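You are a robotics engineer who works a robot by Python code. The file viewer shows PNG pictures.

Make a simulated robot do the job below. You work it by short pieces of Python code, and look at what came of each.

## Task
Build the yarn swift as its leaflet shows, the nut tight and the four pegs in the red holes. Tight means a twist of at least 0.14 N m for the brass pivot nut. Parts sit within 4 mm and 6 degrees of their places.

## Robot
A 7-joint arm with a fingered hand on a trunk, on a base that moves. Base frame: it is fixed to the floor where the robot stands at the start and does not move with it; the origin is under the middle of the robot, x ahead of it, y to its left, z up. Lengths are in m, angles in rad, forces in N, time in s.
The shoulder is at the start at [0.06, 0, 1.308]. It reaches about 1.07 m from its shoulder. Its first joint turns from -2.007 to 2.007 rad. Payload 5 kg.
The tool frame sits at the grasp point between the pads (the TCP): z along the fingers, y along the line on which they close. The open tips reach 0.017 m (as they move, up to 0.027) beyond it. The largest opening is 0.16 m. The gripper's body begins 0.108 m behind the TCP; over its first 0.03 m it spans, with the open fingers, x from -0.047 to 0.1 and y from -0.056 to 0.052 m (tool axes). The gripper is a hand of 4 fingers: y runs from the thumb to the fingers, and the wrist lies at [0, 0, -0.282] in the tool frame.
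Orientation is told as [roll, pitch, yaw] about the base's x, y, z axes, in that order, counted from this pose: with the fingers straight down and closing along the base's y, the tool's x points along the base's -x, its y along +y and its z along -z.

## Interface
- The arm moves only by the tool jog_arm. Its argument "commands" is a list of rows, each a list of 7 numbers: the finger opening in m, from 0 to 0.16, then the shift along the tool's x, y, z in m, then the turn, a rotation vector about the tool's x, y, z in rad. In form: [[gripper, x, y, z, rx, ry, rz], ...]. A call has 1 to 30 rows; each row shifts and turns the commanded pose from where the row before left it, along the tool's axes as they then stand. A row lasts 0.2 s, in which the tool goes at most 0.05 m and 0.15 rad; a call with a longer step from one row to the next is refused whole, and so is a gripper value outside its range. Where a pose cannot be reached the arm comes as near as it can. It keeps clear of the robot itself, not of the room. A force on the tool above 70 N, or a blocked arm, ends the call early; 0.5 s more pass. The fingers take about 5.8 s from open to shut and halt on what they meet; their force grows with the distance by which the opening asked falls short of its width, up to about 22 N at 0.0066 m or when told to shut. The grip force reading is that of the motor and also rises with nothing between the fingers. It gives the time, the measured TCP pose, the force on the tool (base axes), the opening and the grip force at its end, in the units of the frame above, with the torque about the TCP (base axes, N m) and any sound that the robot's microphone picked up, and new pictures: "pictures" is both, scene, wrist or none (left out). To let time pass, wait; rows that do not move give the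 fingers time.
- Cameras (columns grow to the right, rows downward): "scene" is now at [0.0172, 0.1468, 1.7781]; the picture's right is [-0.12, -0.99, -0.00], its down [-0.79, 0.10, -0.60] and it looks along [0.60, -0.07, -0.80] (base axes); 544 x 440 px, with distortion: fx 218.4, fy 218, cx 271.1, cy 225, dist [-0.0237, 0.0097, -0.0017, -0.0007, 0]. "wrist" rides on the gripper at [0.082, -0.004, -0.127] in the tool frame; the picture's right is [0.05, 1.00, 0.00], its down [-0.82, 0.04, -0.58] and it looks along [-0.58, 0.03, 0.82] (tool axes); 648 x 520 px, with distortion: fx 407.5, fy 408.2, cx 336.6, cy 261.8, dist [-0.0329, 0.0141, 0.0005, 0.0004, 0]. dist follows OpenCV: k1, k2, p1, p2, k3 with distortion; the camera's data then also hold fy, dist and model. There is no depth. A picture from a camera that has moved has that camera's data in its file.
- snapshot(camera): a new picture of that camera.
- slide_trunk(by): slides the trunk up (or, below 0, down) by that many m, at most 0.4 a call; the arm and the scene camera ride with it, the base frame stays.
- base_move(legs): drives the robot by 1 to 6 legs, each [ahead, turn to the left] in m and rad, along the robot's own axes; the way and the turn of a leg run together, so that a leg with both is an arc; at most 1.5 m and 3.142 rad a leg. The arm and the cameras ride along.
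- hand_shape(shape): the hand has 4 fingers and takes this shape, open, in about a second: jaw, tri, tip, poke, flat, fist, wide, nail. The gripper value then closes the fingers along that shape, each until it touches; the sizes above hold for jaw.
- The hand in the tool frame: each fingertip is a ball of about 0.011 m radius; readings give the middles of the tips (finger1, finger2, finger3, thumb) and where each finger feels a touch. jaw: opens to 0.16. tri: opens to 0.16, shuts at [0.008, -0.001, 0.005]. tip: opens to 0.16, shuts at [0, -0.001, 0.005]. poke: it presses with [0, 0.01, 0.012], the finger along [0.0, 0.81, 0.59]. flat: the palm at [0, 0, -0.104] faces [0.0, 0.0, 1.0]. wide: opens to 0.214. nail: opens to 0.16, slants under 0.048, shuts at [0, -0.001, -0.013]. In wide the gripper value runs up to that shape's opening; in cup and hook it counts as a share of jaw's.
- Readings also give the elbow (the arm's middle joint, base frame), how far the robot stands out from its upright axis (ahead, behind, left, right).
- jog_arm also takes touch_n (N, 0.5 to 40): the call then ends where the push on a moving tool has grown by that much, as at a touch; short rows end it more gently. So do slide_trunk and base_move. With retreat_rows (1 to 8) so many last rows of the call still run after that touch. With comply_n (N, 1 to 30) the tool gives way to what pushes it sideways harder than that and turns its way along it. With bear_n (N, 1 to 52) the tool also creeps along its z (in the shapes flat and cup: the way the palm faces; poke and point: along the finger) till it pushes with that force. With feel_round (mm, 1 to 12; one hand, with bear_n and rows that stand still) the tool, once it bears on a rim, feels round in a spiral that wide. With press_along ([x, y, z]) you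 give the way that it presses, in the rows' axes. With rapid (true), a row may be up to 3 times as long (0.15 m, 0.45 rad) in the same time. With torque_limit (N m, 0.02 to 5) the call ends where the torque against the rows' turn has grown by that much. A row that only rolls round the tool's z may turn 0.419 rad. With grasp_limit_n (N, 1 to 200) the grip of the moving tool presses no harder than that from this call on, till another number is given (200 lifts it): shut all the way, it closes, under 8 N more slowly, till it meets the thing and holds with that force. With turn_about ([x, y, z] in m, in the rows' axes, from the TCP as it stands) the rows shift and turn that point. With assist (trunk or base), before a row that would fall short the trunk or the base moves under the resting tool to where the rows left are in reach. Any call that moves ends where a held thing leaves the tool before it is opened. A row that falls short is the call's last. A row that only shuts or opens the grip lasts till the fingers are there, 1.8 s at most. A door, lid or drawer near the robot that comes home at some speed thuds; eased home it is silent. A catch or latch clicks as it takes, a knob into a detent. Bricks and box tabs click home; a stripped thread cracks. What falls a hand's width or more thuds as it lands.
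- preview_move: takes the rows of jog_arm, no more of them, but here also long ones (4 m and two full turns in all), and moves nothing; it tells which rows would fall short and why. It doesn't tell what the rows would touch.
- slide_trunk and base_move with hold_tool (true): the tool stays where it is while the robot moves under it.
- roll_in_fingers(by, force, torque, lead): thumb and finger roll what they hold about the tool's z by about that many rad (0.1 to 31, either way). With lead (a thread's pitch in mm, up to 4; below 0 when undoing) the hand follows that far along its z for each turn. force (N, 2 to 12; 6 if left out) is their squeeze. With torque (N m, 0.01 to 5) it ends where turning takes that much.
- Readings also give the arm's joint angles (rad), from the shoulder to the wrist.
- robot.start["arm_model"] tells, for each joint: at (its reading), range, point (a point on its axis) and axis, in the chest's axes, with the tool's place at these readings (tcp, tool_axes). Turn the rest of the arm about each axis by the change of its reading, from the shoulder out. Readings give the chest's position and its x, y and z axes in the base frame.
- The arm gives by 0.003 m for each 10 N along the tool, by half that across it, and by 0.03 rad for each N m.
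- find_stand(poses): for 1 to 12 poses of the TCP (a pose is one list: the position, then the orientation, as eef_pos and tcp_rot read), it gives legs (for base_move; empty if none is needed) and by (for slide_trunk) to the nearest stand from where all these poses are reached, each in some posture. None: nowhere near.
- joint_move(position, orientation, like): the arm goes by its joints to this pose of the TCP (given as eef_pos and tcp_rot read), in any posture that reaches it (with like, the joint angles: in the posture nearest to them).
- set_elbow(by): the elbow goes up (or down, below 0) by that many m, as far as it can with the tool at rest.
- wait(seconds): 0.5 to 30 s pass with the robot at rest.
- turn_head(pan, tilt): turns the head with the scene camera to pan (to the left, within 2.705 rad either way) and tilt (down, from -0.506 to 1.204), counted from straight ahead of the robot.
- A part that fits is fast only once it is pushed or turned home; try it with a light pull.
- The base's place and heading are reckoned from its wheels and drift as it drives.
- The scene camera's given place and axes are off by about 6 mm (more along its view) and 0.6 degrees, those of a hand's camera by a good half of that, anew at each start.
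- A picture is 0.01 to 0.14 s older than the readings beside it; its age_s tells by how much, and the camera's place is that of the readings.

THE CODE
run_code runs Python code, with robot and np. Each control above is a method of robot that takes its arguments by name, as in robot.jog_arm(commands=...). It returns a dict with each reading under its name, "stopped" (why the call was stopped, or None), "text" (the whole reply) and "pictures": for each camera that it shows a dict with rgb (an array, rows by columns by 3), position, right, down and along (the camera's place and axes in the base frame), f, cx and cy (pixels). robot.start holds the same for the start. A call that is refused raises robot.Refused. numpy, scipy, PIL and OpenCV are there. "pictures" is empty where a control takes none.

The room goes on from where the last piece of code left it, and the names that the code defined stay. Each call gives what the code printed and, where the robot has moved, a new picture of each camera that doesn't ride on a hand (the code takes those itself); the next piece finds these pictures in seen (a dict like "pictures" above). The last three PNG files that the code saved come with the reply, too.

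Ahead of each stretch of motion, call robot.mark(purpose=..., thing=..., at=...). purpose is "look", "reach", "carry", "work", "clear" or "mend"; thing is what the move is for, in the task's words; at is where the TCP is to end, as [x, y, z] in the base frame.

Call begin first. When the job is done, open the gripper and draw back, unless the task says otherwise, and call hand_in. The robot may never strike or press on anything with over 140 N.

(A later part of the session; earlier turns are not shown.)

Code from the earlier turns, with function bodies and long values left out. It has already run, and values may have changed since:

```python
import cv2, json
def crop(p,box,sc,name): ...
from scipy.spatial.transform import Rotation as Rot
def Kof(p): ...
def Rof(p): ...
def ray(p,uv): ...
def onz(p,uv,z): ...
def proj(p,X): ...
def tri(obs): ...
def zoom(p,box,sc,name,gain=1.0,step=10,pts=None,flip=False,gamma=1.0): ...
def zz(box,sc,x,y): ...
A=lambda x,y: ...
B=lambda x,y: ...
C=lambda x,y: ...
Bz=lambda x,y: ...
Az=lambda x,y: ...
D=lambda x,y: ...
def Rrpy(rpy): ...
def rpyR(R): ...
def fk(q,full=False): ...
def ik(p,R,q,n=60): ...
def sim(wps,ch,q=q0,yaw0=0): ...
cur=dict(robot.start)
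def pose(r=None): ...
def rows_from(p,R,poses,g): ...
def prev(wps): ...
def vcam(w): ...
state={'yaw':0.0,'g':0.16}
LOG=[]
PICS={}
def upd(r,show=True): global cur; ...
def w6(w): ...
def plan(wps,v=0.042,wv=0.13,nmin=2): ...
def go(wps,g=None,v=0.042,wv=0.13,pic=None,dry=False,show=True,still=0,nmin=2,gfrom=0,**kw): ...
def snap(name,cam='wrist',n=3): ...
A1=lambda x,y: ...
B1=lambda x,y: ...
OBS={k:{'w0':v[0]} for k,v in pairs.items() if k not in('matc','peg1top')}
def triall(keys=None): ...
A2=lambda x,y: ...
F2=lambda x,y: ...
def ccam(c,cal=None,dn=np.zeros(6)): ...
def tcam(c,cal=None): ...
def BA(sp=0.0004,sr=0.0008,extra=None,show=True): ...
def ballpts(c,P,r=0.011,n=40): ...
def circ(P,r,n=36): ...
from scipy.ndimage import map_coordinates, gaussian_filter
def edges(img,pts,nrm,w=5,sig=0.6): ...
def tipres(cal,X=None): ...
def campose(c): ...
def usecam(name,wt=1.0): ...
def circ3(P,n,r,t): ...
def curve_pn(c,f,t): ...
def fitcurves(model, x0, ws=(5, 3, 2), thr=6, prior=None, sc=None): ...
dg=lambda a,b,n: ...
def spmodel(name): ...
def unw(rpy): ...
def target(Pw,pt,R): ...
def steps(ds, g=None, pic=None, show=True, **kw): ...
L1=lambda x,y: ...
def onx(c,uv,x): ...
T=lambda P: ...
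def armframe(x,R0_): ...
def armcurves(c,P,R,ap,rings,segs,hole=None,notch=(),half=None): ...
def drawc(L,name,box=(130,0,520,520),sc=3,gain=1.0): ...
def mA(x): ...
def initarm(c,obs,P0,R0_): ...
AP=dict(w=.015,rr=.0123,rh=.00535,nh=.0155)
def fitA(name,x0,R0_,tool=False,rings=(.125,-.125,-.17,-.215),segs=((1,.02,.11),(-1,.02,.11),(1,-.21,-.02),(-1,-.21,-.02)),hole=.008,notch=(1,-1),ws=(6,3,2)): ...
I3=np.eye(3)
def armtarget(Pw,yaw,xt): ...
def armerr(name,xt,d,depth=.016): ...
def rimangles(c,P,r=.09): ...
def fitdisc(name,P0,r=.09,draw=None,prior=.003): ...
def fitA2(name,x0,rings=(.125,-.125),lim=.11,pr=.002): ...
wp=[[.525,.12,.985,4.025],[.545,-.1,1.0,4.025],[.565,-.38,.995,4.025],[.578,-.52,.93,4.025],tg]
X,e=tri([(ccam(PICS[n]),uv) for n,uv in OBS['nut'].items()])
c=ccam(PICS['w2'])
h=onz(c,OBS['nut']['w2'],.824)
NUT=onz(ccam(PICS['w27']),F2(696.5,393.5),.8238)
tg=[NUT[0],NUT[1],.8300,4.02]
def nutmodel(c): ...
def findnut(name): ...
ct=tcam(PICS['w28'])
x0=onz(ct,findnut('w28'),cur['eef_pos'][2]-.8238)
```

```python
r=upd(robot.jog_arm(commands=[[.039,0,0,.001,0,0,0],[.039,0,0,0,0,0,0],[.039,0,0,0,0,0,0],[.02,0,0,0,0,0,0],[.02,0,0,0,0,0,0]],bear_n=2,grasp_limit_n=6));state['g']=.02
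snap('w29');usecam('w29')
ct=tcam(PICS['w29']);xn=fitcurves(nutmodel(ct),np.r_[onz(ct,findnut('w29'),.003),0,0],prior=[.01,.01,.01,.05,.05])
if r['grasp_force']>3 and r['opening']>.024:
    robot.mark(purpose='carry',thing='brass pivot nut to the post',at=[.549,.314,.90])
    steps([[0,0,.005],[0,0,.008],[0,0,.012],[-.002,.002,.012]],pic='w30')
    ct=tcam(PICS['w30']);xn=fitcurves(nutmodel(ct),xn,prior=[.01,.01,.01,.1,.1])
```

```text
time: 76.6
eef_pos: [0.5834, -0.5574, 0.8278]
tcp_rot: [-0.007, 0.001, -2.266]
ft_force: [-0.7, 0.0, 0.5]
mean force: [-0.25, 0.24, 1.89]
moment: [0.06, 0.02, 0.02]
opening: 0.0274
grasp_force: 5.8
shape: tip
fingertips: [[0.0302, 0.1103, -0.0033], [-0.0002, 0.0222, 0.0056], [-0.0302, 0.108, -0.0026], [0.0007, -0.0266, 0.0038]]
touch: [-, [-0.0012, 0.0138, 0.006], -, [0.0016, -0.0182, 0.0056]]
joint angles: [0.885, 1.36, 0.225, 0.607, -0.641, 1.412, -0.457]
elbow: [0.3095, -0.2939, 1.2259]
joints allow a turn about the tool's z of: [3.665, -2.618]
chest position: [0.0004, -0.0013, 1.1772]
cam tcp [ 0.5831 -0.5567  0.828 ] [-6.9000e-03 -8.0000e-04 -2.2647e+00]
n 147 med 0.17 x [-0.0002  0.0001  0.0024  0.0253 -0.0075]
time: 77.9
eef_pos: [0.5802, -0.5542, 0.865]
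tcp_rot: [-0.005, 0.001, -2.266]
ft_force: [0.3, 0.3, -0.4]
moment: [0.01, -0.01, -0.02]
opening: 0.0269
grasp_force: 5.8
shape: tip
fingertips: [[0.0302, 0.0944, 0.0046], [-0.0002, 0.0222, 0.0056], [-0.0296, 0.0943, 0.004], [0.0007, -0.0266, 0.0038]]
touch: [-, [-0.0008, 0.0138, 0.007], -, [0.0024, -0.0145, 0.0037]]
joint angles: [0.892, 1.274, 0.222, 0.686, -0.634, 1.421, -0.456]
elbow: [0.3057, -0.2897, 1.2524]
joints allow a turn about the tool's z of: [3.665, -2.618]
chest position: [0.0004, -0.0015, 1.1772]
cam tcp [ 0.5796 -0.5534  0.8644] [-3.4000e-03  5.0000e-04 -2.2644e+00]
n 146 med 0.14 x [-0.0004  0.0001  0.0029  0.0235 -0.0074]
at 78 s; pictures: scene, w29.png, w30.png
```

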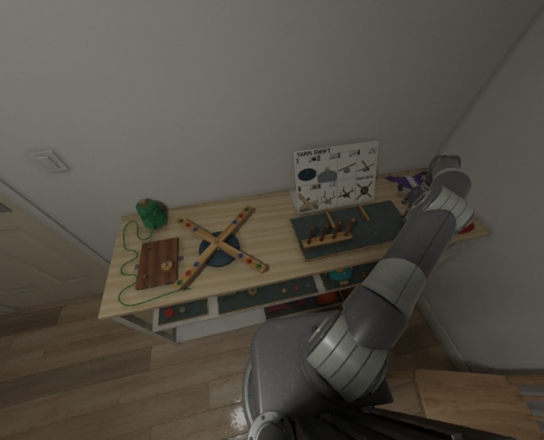

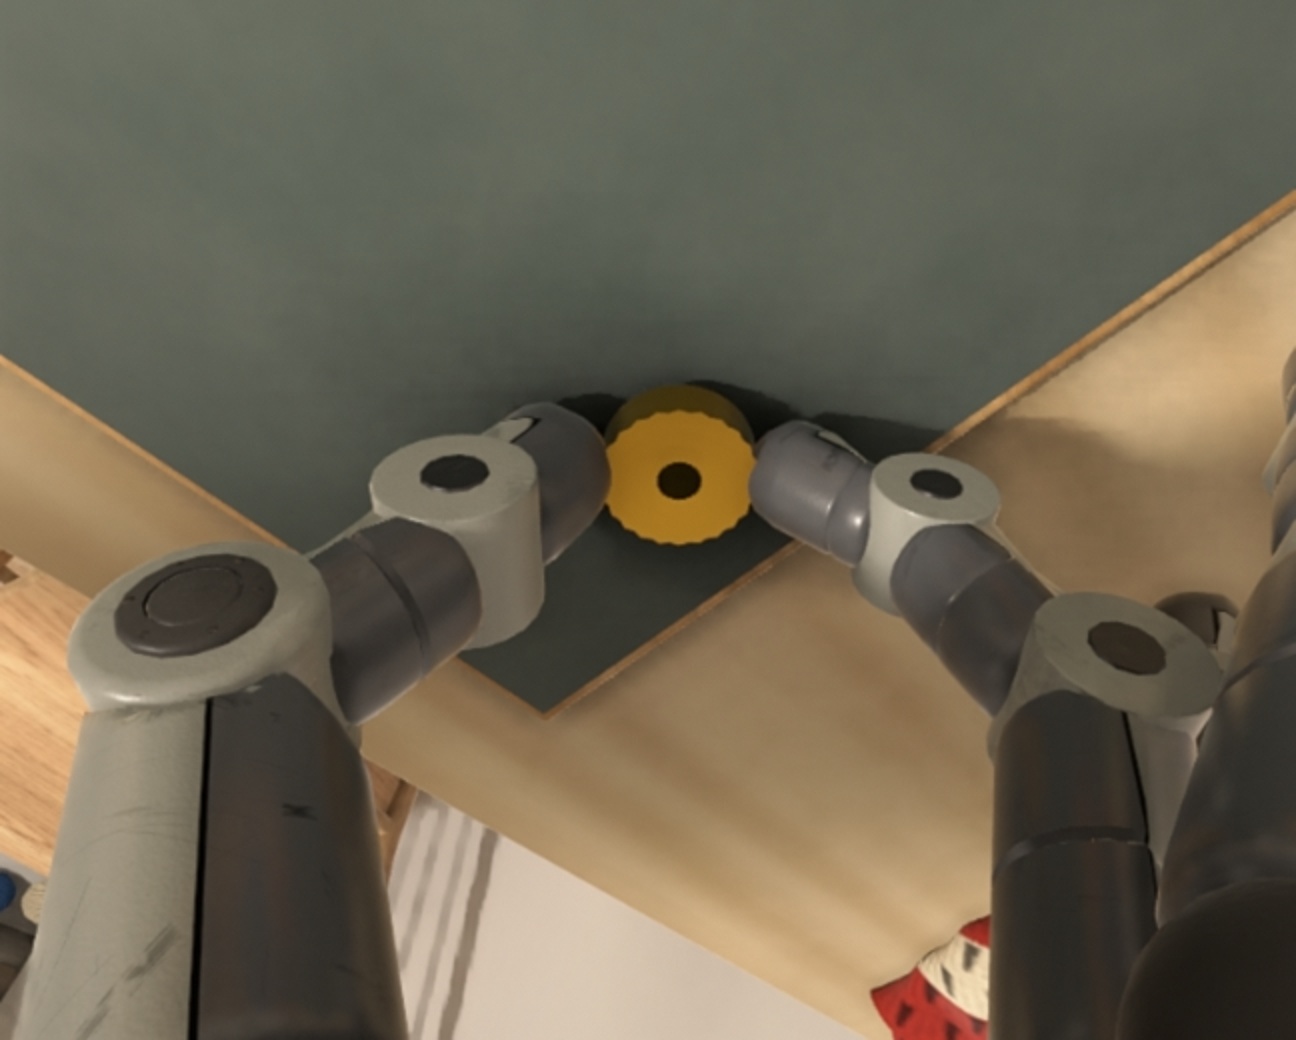

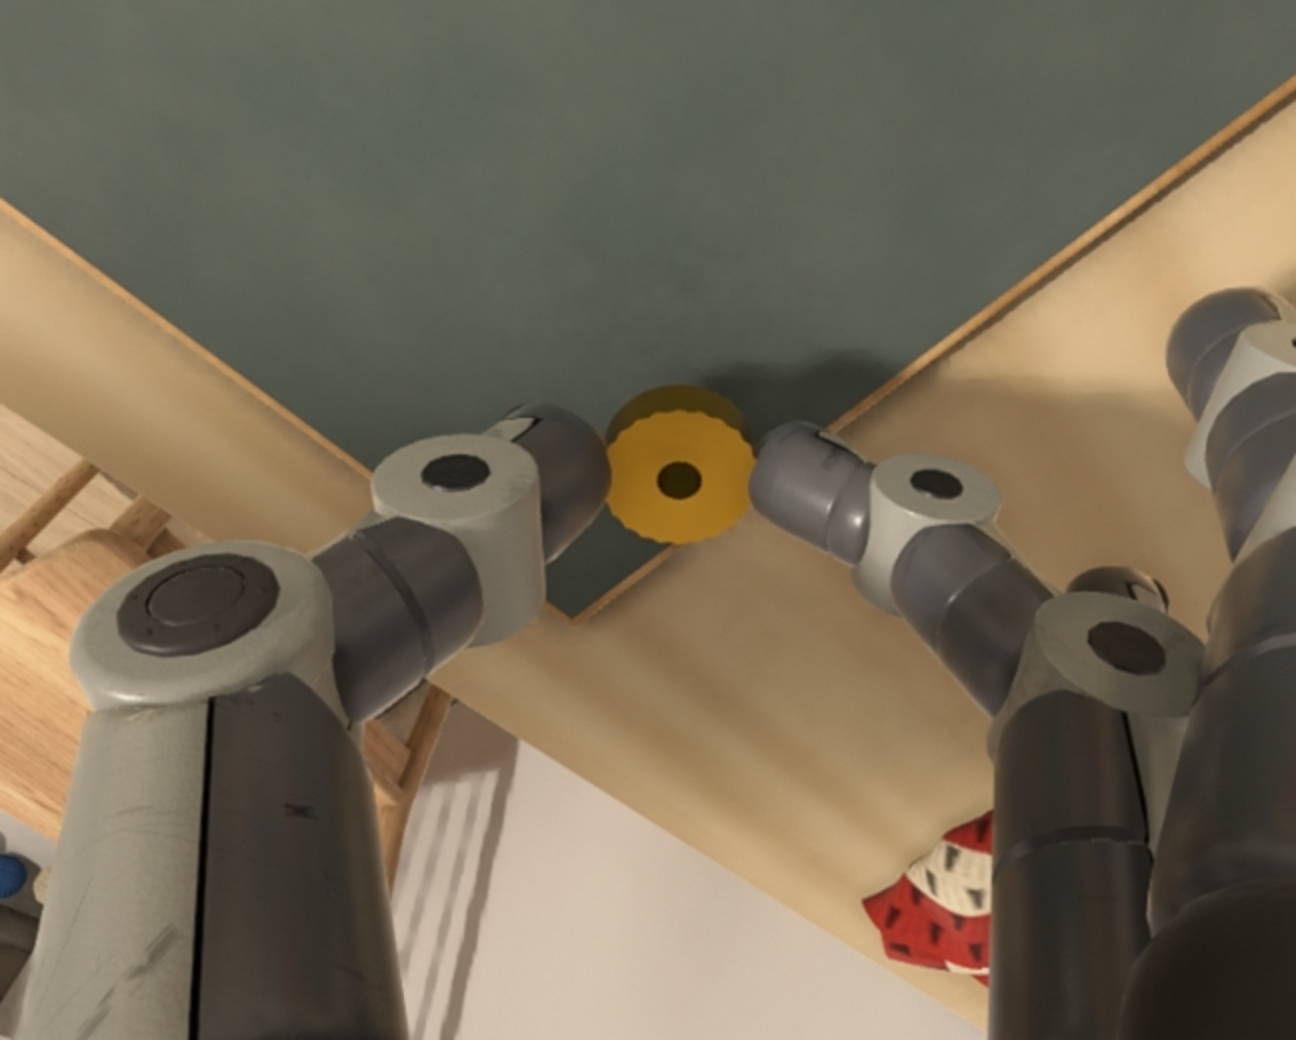

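```python
YN=4.033+np.pi
tg=[.549,.3145,.929,YN]
wp=[[.575,-.52,.945,4.25],[.565,-.38,1.0,4.75],[.55,-.08,1.0,5.8],[.549,.24,.96,YN-.25],tg]
go(wp,dry=True,wv=.14)
go(wp,wv=.14,pic='w31');usecam('w31')
ct=tcam(PICS['w31']);xn=fitcurves(nutmodel(ct),xn,prior=[.01,.01,.01,.1,.1])
```

```text
26 every row is in reach
fingertips at the last pose, as now bent (base frame): [[0.454, 0.349, 0.923], [0.529, 0.328, 0.923], [0.492, 0.395, 0.924], [0.567, 0.297, 0.925]]
time: 83.5
eef_pos: [0.5466, 0.3131, 0.9301]
tcp_rot: [-0.005, -0.002, 0.889]
ft_force: [0.5, 0.6, -0.2]
moment: [-0.01, 0.0, 0.05]
opening: 0.0268
grasp_force: 6.0
shape: tip
fingertips: [[0.0302, 0.0944, 0.0046], [-0.0002, 0.0222, 0.0056], [-0.0296, 0.0943, 0.004], [0.0007, -0.0266, 0.0038]]
touch: [-, [-0.0006, 0.014, 0.0062], -, [0.002, -0.0151, 0.0044]]
joint angles: [0.037, 0.862, 0.862, 1.682, -1.087, 1.138, -1.651]
elbow: [0.3694, 0.0201, 1.4098]
joints allow a turn about the tool's z of: [6.283, -1.396]
chest position: [-0.0002, -0.0, 1.1791]
cam tcp [0.5475 0.3143 0.9303] [-3.100e-03 -8.000e-04  8.895e-01]
n 147 med 0.2 x [-0.0001  0.0001  0.0025  0.0307 -0.006 ]
at 83 s; pictures: scene, w31.png
```

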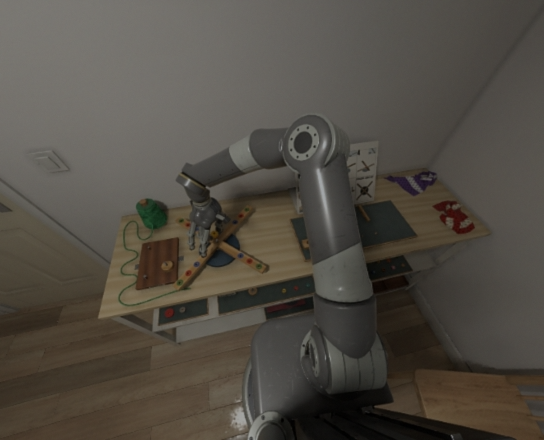

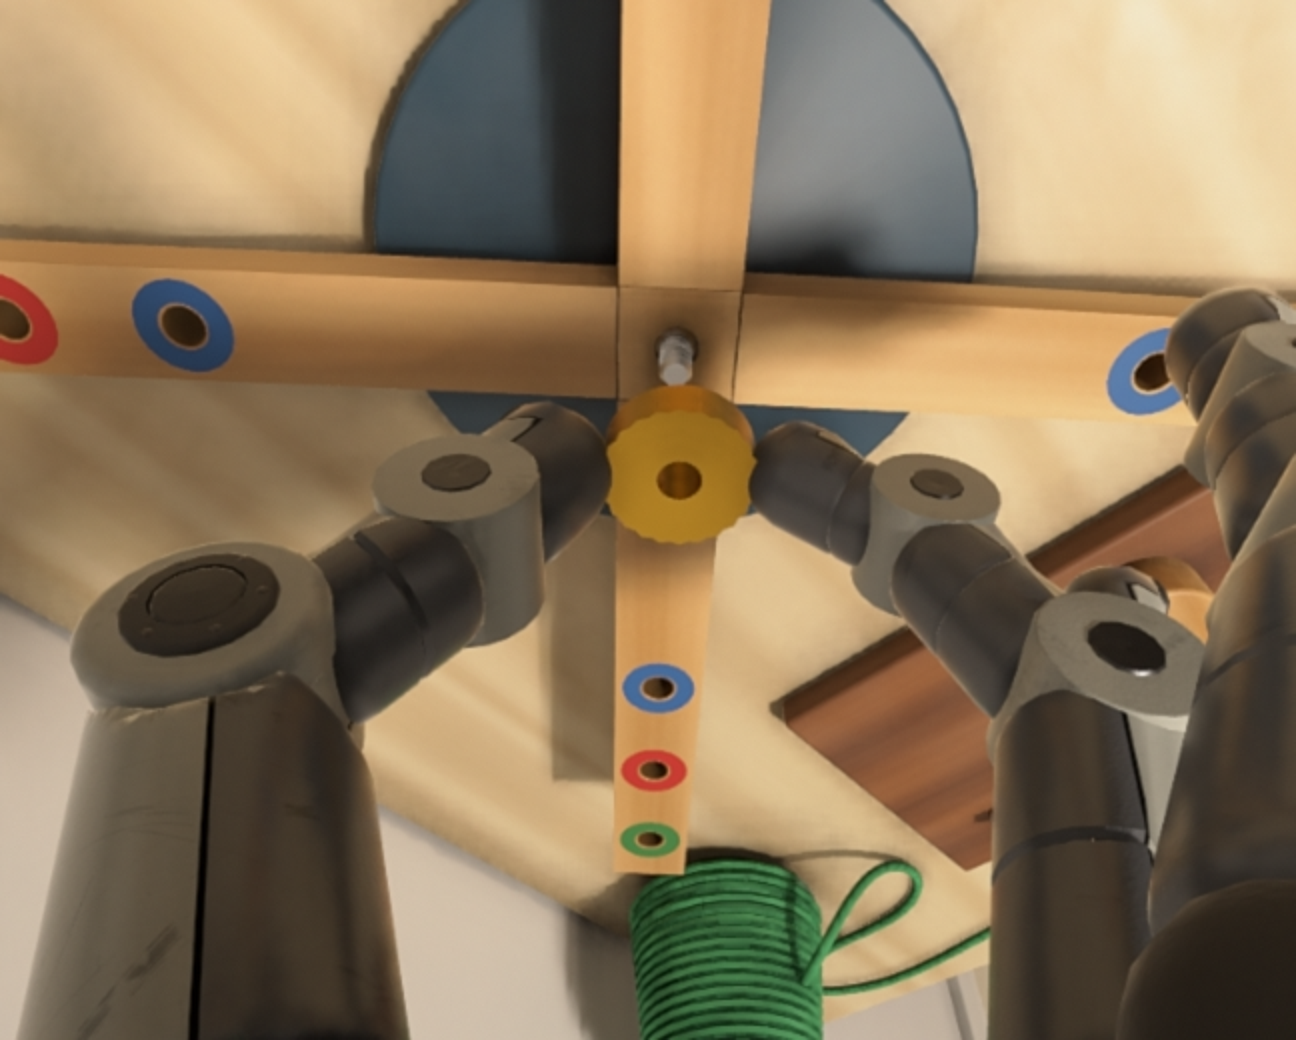

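```python
def handmask(c):
    a=gaussian_filter(c['rgb'].astype(float),(1,1,0));sat=(a.max(2)-a.min(2))/(a.max(2)+5)
    return sat
def crosscurves(c,x,R0_,rings,segs):
    P,R=armframe(x,R0_);L=[]
    for k in range(4):
        Rk=R@Rot.from_rotvec([0,0,k*np.pi/2+(x[6] if k%2 else 0)]).as_matrix()
        L+=armcurves(c,P,Rk,AP,rings.get(k,()),segs.get(k,()))
    return L
def fitX(name,x0,rings,segs,ws=(6,3,2),draw=None):
    c=tcam(PICS[name]);m=lambda x:crosscurves(c,x,I3,rings,segs)
    x=fitcurves(m,x0,ws=ws,prior=[.02,.02,.02,.02,.02,.1,.02])
    if draw:drawc(m(x),draw,box=(0,0,648,520),sc=2)
    return x
ct=tcam(PICS['w31'])
x0=initarm(ct,[([0,-.125,0],F2(183,325)),([0,.125,0],F2(1157,370)),([-.125,0,0],F2(658,688)),([-.215,0,0],F2(650,839))],[0,0,.068],I3)
xc=fitX('w31',np.r_[x0,0],{2:(.125,.17,.215),3:(.125,.17),1:(.125,)},{0:((1,.02,.1),(-1,.02,.1)),2:((1,.08,.22),(-1,.08,.22)),1:((1,.03,.11),),3:((-1,.04,.16),)},ws=(3,2,2),draw='a.png')
pt=onz(ct,F2(675.5,372),xc[2]-.0163);print('post top in tool',pt.round(4),'cross',xc[:3].round(4),'diff',(pt-xc[:3]).round(4))
nt=onz(ct,proj(ct,xn[:3])[0],.0035);print('nut',nt.round(4))
zoom(ct,(315,155,360,200),16,'b.png',gain=1.4,step=5)
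```

```text
init [-0.0014  0.0003  0.0675 -0.0012  0.0007  0.0008] 0.36
n 218 med 0.09 x [-0.002   0.0001  0.0675 -0.0049  0.0003 -0.0004  0.0003]
post top in tool [-0.0009 -0.0004  0.0512] cross [-0.002   0.0001  0.0675] diff [ 0.0011 -0.0005 -0.0163]
nut [-0.0008  0.0002  0.0035]
at 83 s; pictures: a.png, b.png
```

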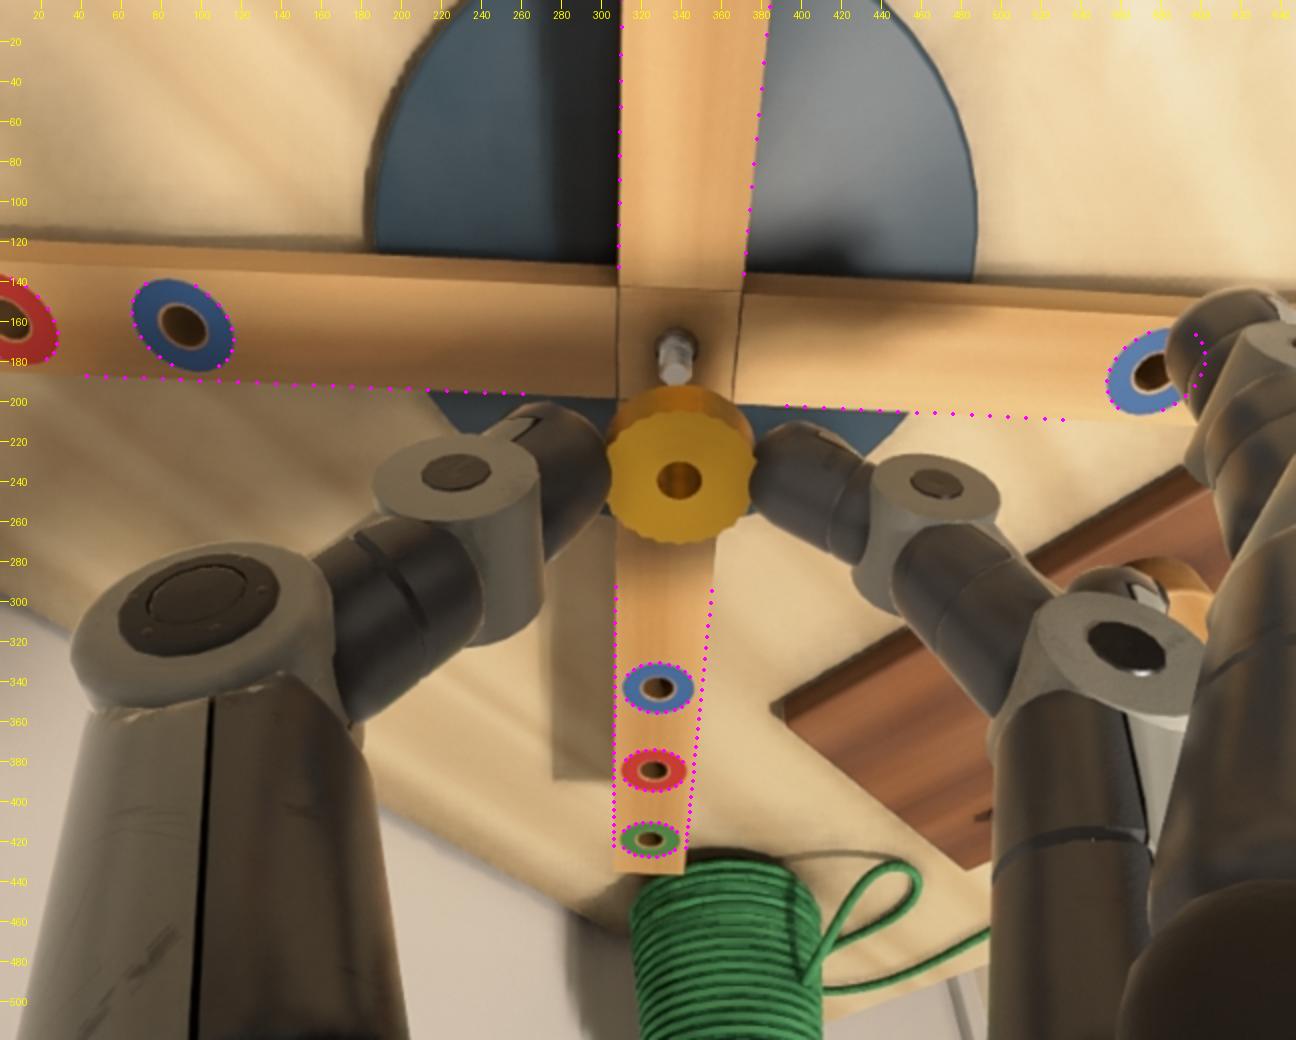

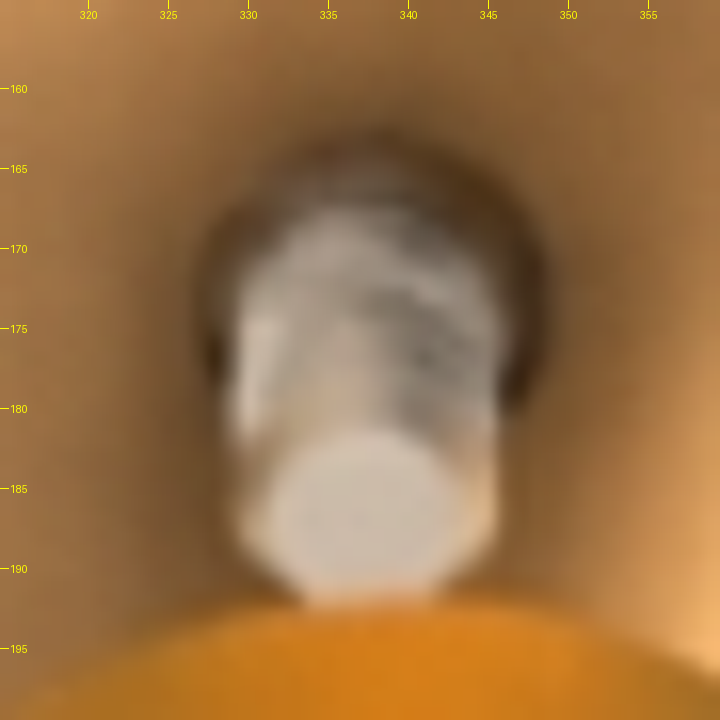

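```python
def tsteps(rows,g=None,pic=None,show=True,**kw):
    g=state['g'] if g is None else g;state['g']=g
    rows=[list(r)+[0]*(6-len(r)) for r in rows]
    r=robot.jog_arm(commands=[[float(g)]+[float(x) for x in q] for q in rows],**kw)
    if not r['stopped']:state['yaw']-=sum(q[5] for q in rows)
    upd(r,show)
    if pic:snap(pic);usecam(pic)
    return r
robot.mark(purpose='carry',thing='brass pivot nut onto the thread',at=[.549,.3145,.895])
tsteps([[-.0005,-.0002,.006,-.002],[-.0004,-.0002,.011,-.002],[0,0,.008],[0,0,.004]],pic='w32',show=False)
RG={2:(.125,.17,.215),3:(.125,)};SG={0:((1,.02,.09),(-1,.02,.09)),2:((1,.06,.22),(-1,.06,.22))}
xc=fitX('w32',xc+[.0009,.0004,-.029,.004,0,0,0],RG,SG,draw='a.png')
e=xc[:3]+[.0003,-.0003,-.0163]-nt-[0,0,.015];print('post-nut',e.round(4))
if np.linalg.norm(e[:2])<.003:
    r=tsteps([[e[0],e[1],.001]]+[[0,0,.0015]]*8,touch_n=2,pic='w33')
    xc=fitX('w33',xc-np.r_[e[0],e[1],e[2]+.001,0,0,0,0],RG,SG);ct=tcam(PICS['w33']);xn=fitcurves(nutmodel(ct),xn,prior=[.01,.01,.01,.1,.1])
```

```text
cam tcp [0.5478 0.3148 0.9   ] [-0.0039 -0.0021  0.8972]
n 163 med 0.1 x [-0.0017 -0.0006  0.0373 -0.0028 -0.      0.0081  0.0014]
post-nut [-0.0006 -0.001   0.0025]
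time: 87.1
eef_pos: [0.5488, 0.3132, 0.887]
tcp_rot: [-0.003, -0.002, 0.896]
ft_force: [-0.5, 0.2, -1.7]
moment: [0.03, -0.03, -0.01]
opening: 0.0265
grasp_force: 5.7
shape: tip
fingertips: [[0.0302, 0.0944, 0.0046], [-0.0002, 0.0222, 0.0056], [-0.0296, 0.0943, 0.004], [-0.001, -0.0254, 0.004]]
touch: [-, [-0.0007, 0.0146, 0.0057], -, [0.0015, -0.0155, 0.0039]]
joint angles: [0.005, 0.93, 0.815, 1.679, -1.119, 1.066, -1.606]
elbow: [0.3867, 0.0259, 1.3899]
joints allow a turn about the tool's z of: [6.283, -1.396]
chest position: [-0.0, 0.0002, 1.179]
stopped in row 9: the force on the tool changed by as much as was asked; the commanded pose now lies on the row's line, as far along as the tool got
cam tcp [0.5492 0.3142 0.8857] [-2.500e-03 -7.000e-04  8.989e-01]
n 116 med 0.13 x [ 0.0076  0.0008  0.0239 -0.0503  0.0017  0.0082 -0.0493]
n 147 med 0.19 x [-0.0001  0.0004  0.0029  0.0312  0.0021]
at 87 s; pictures: scene, w32.png, a.png, w33.png
```

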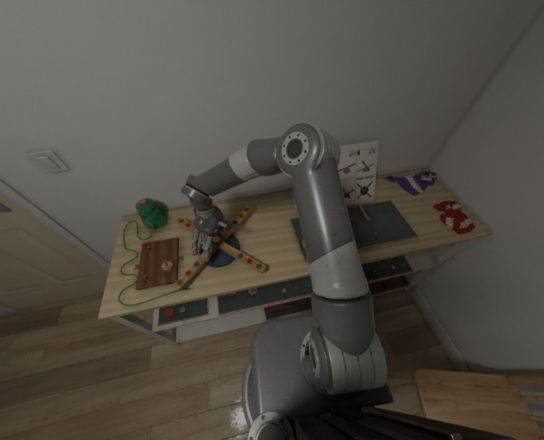

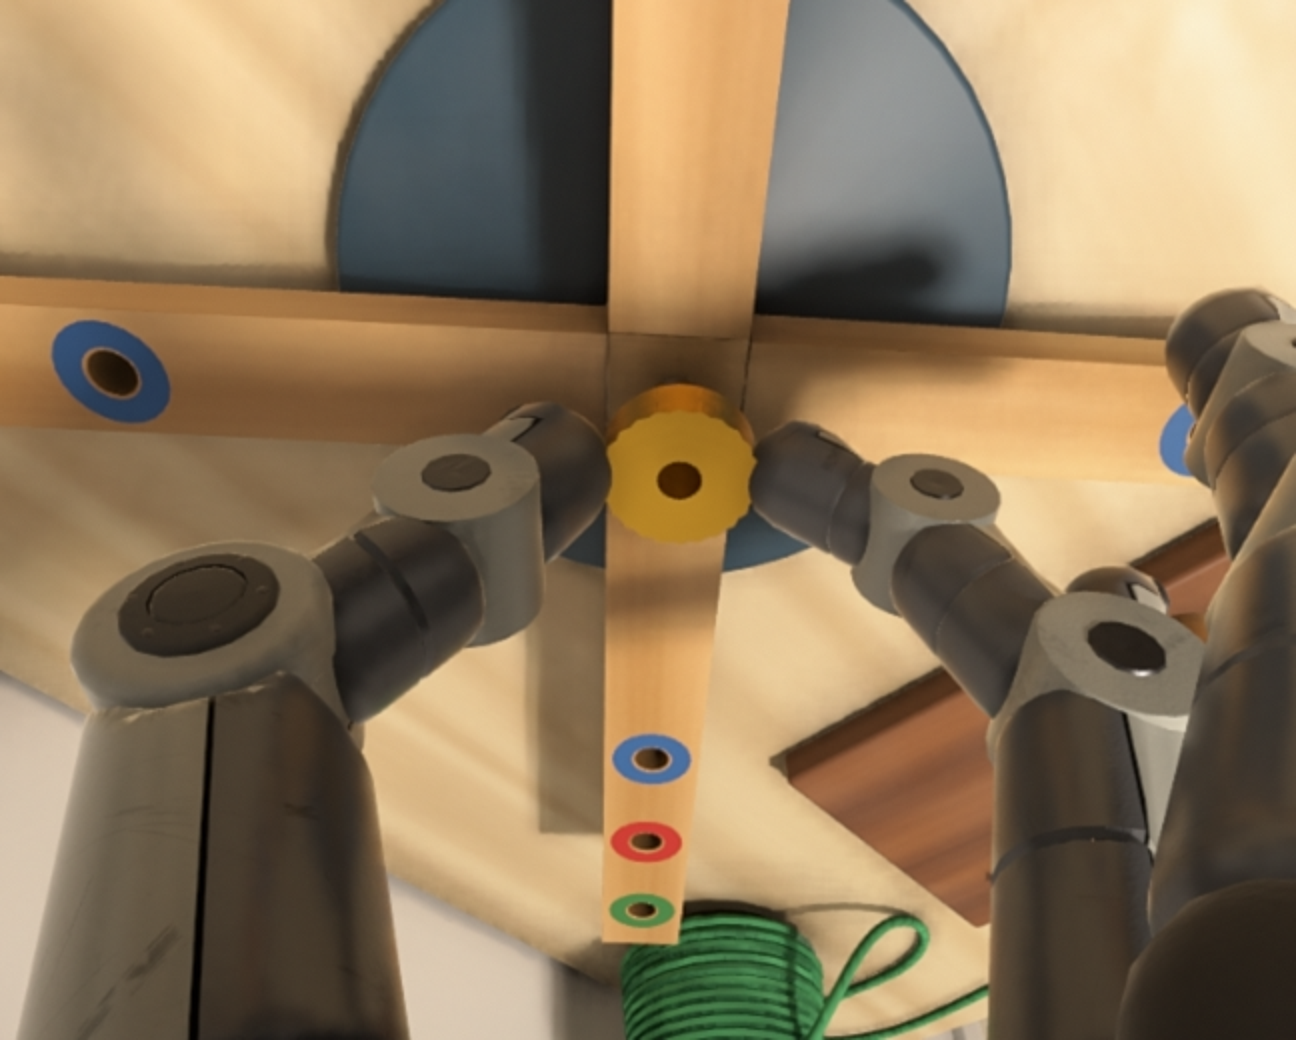

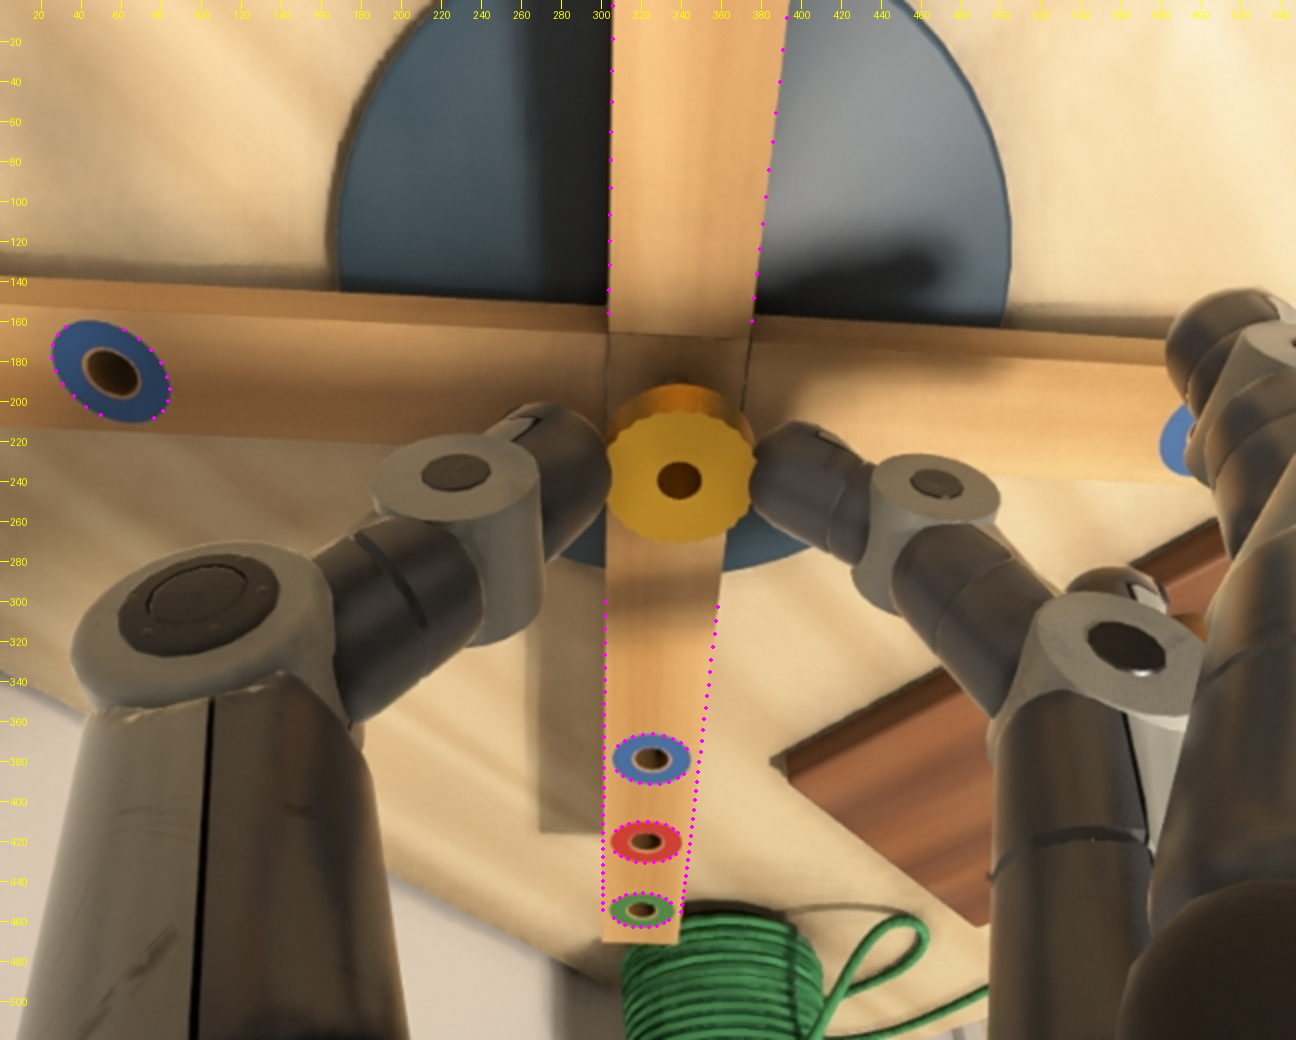

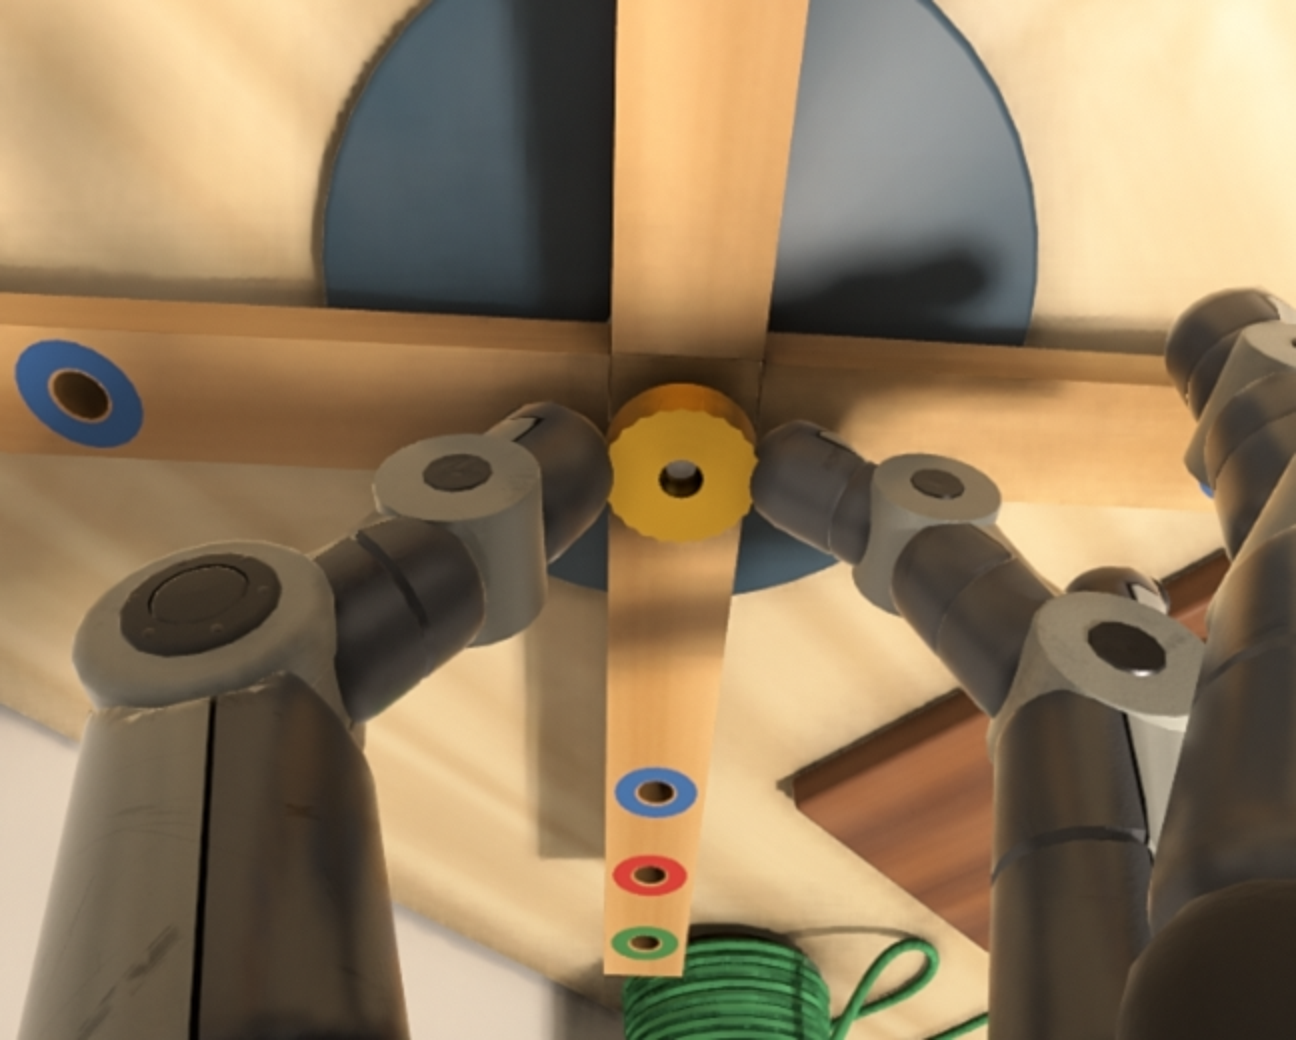

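```python
ct=tcam(PICS['w33'])
x0=initarm(ct,[([0,-.125,0],F2(80,394)),([-.125,0,0],F2(656,792)),([-.17,0,0],F2(650,875)),([-.215,0,0],F2(644,942)),([.0155,-.015,0],F2(611,353)),([.0155,.015,0],F2(765,360))],[0,0,.024],I3)
xc=fitX('w33',np.r_[x0,0],RG,SG,ws=(3,2,2))
zoom(ct,(295,180,390,280),10,'b.png',gain=1.3)
print(LOG[-1]['text'])
```

```text
init [ 0.0002  0.001   0.0235 -0.0043  0.0042  0.0098] 0.77
n 161 med 0.09 x [-0.0003  0.0009  0.0238 -0.0029  0.0012  0.0081  0.0021]
time: 87.1
eef_pos: [0.5488, 0.3132, 0.887]
tcp_rot: [-0.003, -0.002, 0.896]
ft_force: [-0.5, 0.2, -1.7]
moment: [0.03, -0.03, -0.01]
opening: 0.0265
grasp_force: 5.7
shape: tip
fingertips: [[0.0302, 0.0944, 0.0046], [-0.0002, 0.0222, 0.0056], [-0.0296, 0.0943, 0.004], [-0.001, -0.0254, 0.004]]
touch: [-, [-0.0007, 0.0146, 0.0057], -, [0.0015, -0.0155, 0.0039]]
joint angles: [0.005, 0.93, 0.815, 1.679, -1.119, 1.066, -1.606]
elbow: [0.3867, 0.0259, 1.3899]
joints allow a turn about the tool's z of: [6.283, -1.396]
trunk travel left (down, up): [-0.787, 0.203]
robot x, y, heading: [-0.0016, -0.004, -0.002]
stands out: [0.621, 0.302, 0.412, 0.345]
chest position: [-0.0, 0.0002, 1.179]
chest axes: [[1.0, 0.0001, -0.0001], [-0.0001, 1.0, -0.0003], [0.0001, 0.0003, 1.0]]
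head pan, tilt: [-0.124, 0.923]
stopped in row 9: the force on the tool changed by as much as was asked; the commanded pose now lies on the row's line, as far along as the tool got
at 87 s; pictures: b.png
```

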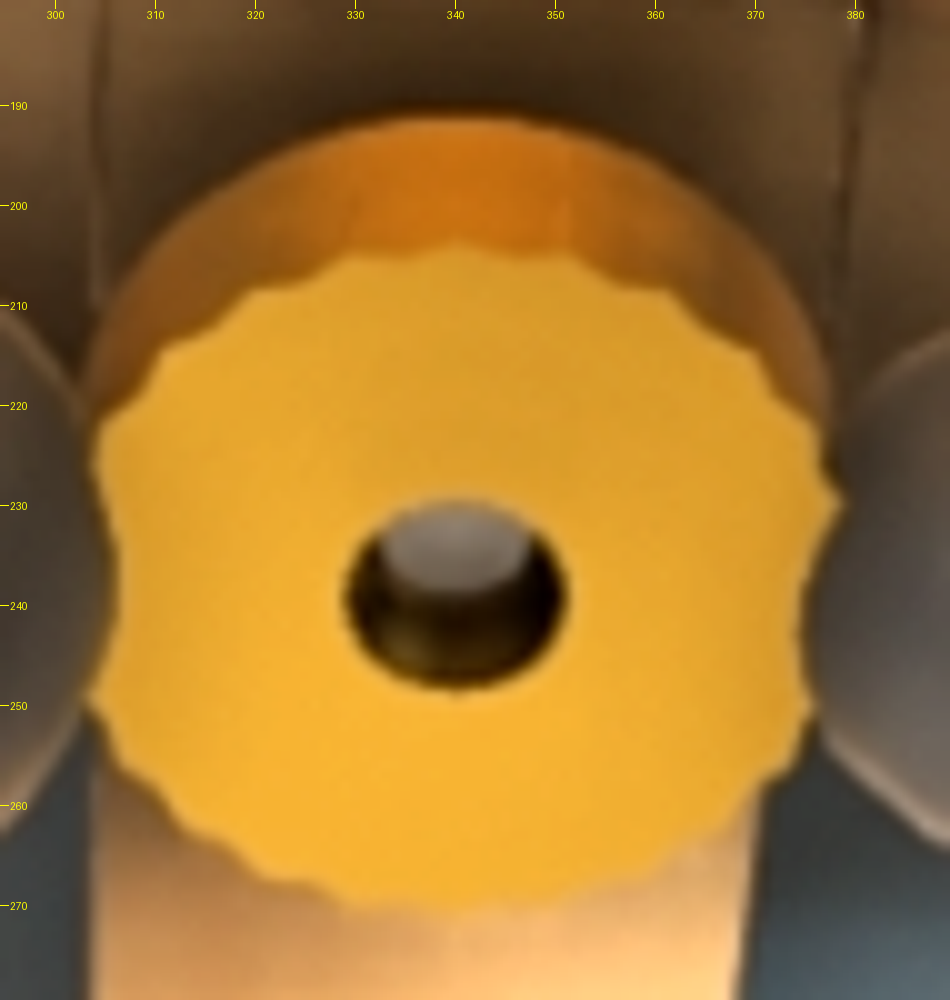

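```python
robot.mark(purpose='work',thing='brass pivot nut: screw it down',at=[.549,.314,.881])
prof=np.array([.12,.25]+[.36]*9+[.22,.10]);prof*=3.93/prof.sum()
r=tsteps([[0,0,0,0,0,a] for a in prof],bear_n=2,torque_limit=.15,turn_about=[-.0002,.0004,0],pic='w34')
ct=tcam(PICS['w34']);xn=fitcurves(nutmodel(ct),xn,prior=[.01,.01,.01,.1,.1]);zoom(ct,(295,180,390,280),10,'b.png',gain=1.3);print(state)
```

```text
time: 91.1
eef_pos: [0.5496, 0.3134, 0.886]
tcp_rot: [0.004, 0.002, -3.037]
ft_force: [-0.5, -1.8, 0.3]
moment: [-0.01, 0.01, 0.0]
opening: 0.0265
grasp_force: 6.4
shape: tip
fingertips: [[0.0302, 0.0944, 0.0046], [-0.0002, 0.0222, 0.0056], [-0.0296, 0.0943, 0.004], [-0.001, -0.0254, 0.004]]
touch: [-, [-0.0013, 0.0151, 0.0061], -, [0.0021, -0.0153, 0.0043]]
joint angles: [-0.541, 0.745, 0.042, 1.674, -0.265, 0.84, 1.852]
elbow: [0.3091, 0.1508, 1.436]
joints allow a turn about the tool's z of: [2.443, -5.411]
chest position: [-0.0001, -0.0, 1.179]
cam tcp [0.5512 0.316  0.8847] [ 1.6000e-03  3.6000e-03 -3.0348e+00]
n 147 med 0.17 x [-0.0002  0.0005  0.0025  0.0113 -0.002 ]
{'yaw': np.float64(3.248337643202869), 'g': 0.02}
at 91 s; pictures: scene, w34.png, b.png
```

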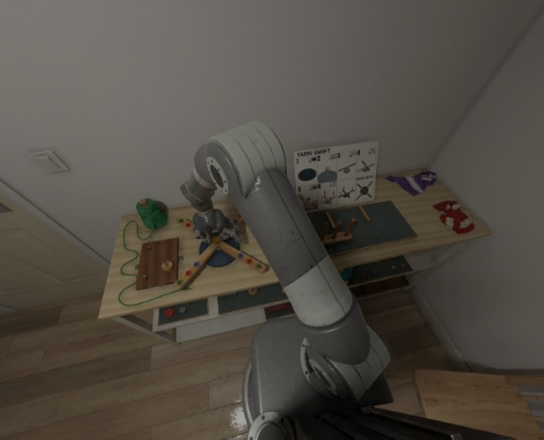

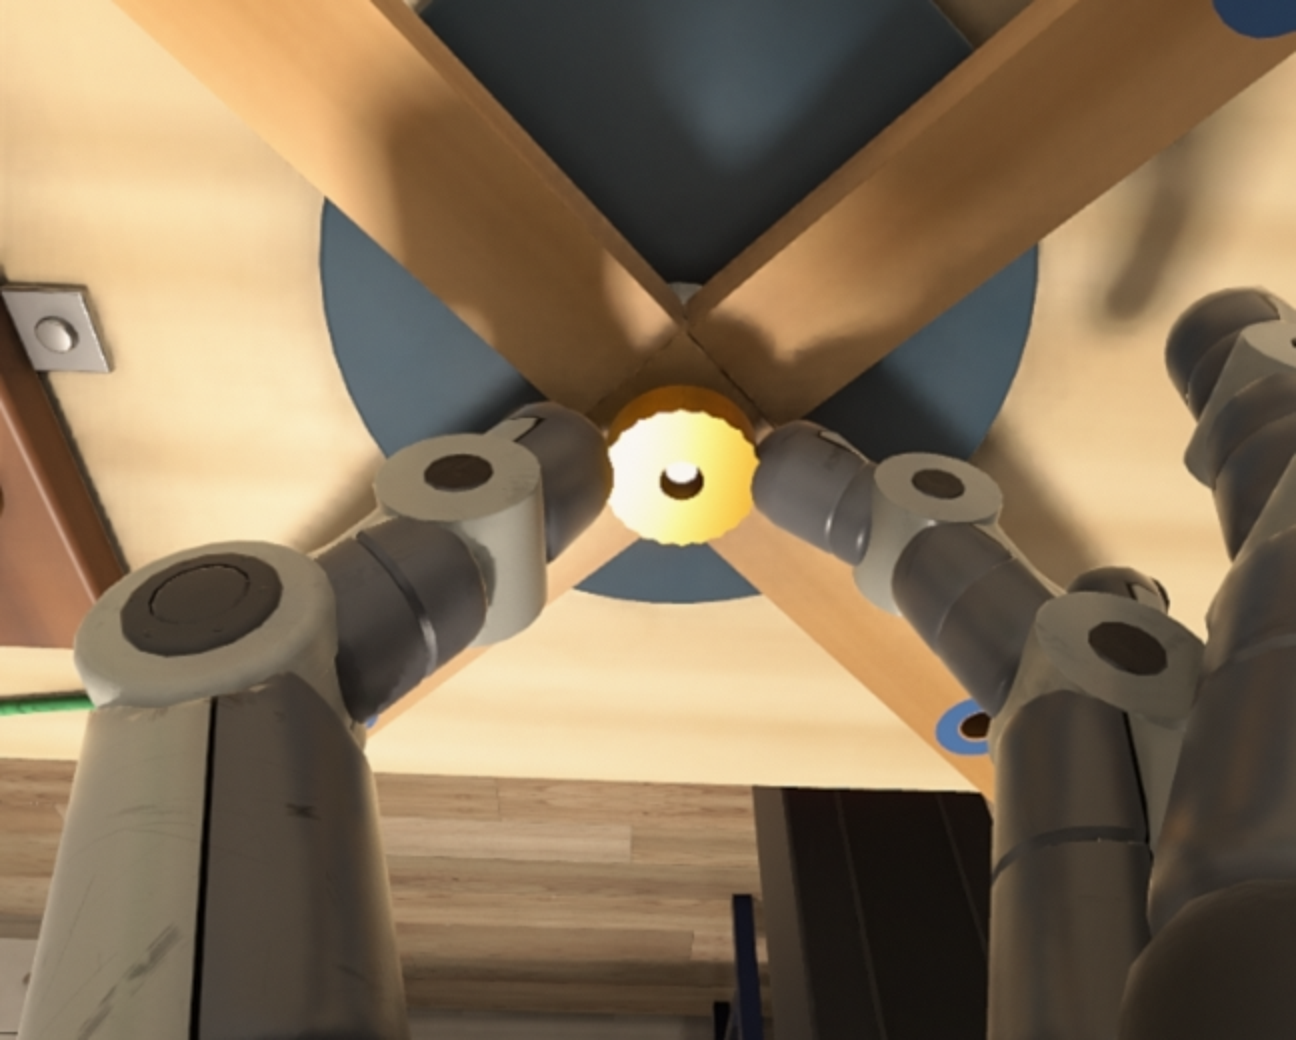

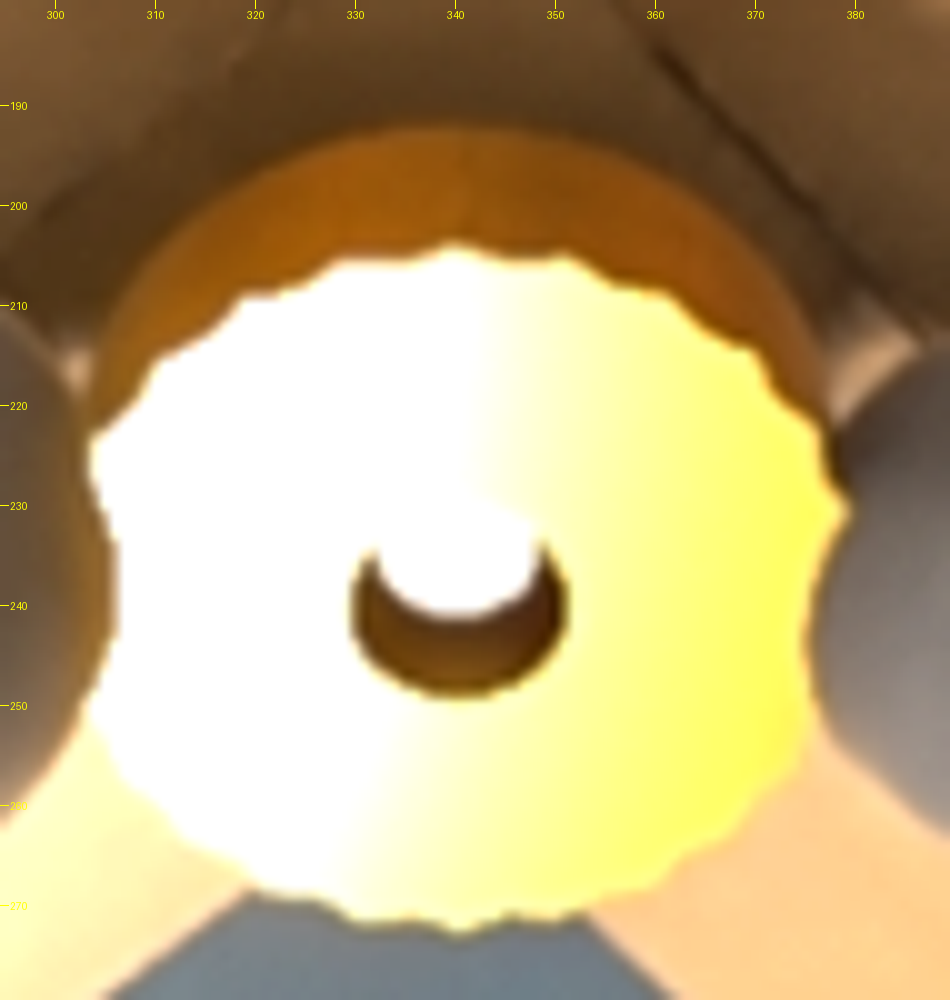

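```python
r=upd(robot.roll_in_fingers(by=9.4,force=6,torque=0.2,lead=1.25));snap('w35');usecam('w35');state['g']=r['opening']
ct=tcam(PICS['w35']);xn=fitcurves(nutmodel(ct),xn,prior=[.01,.01,.01,.1,.1]);zoom(ct,(295,180,390,280),10,'b.png',gain=1.0)
```

```text
time: 125.4
eef_pos: [0.5483, 0.3143, 0.8831]
tcp_rot: [0.006, -0.005, -3.015]
ft_force: [0.0, 0.2, -0.5]
mean force: [-0.18, -0.26, -0.12]
moment: [-0.02, -0.02, 0.01]
opening: 0.0358
grasp_force: 0.1
shape: tip
fingertips: [[0.0303, 0.1211, -0.0122], [0.0003, 0.0285, 0.0066], [-0.0299, 0.1192, -0.0096], [-0.0006, -0.0309, 0.0042]]
joint angles: [-0.993, 0.841, -0.579, 1.669, 0.335, 0.955, 1.342]
elbow: [0.2467, 0.2483, 1.4116]
chest position: [-0.0001, 0.0005, 1.1775]
fingers rolled: 9.407
strokes: 5
cam tcp [0.549  0.3136 0.8823] [ 5.7000e-03 -1.2000e-03 -3.0139e+00]
n 147 med 0.21 x [ 0.0004  0.0003  0.0018  0.0209 -0.0045]
at 125 s; pictures: scene, w35.png, b.png
```

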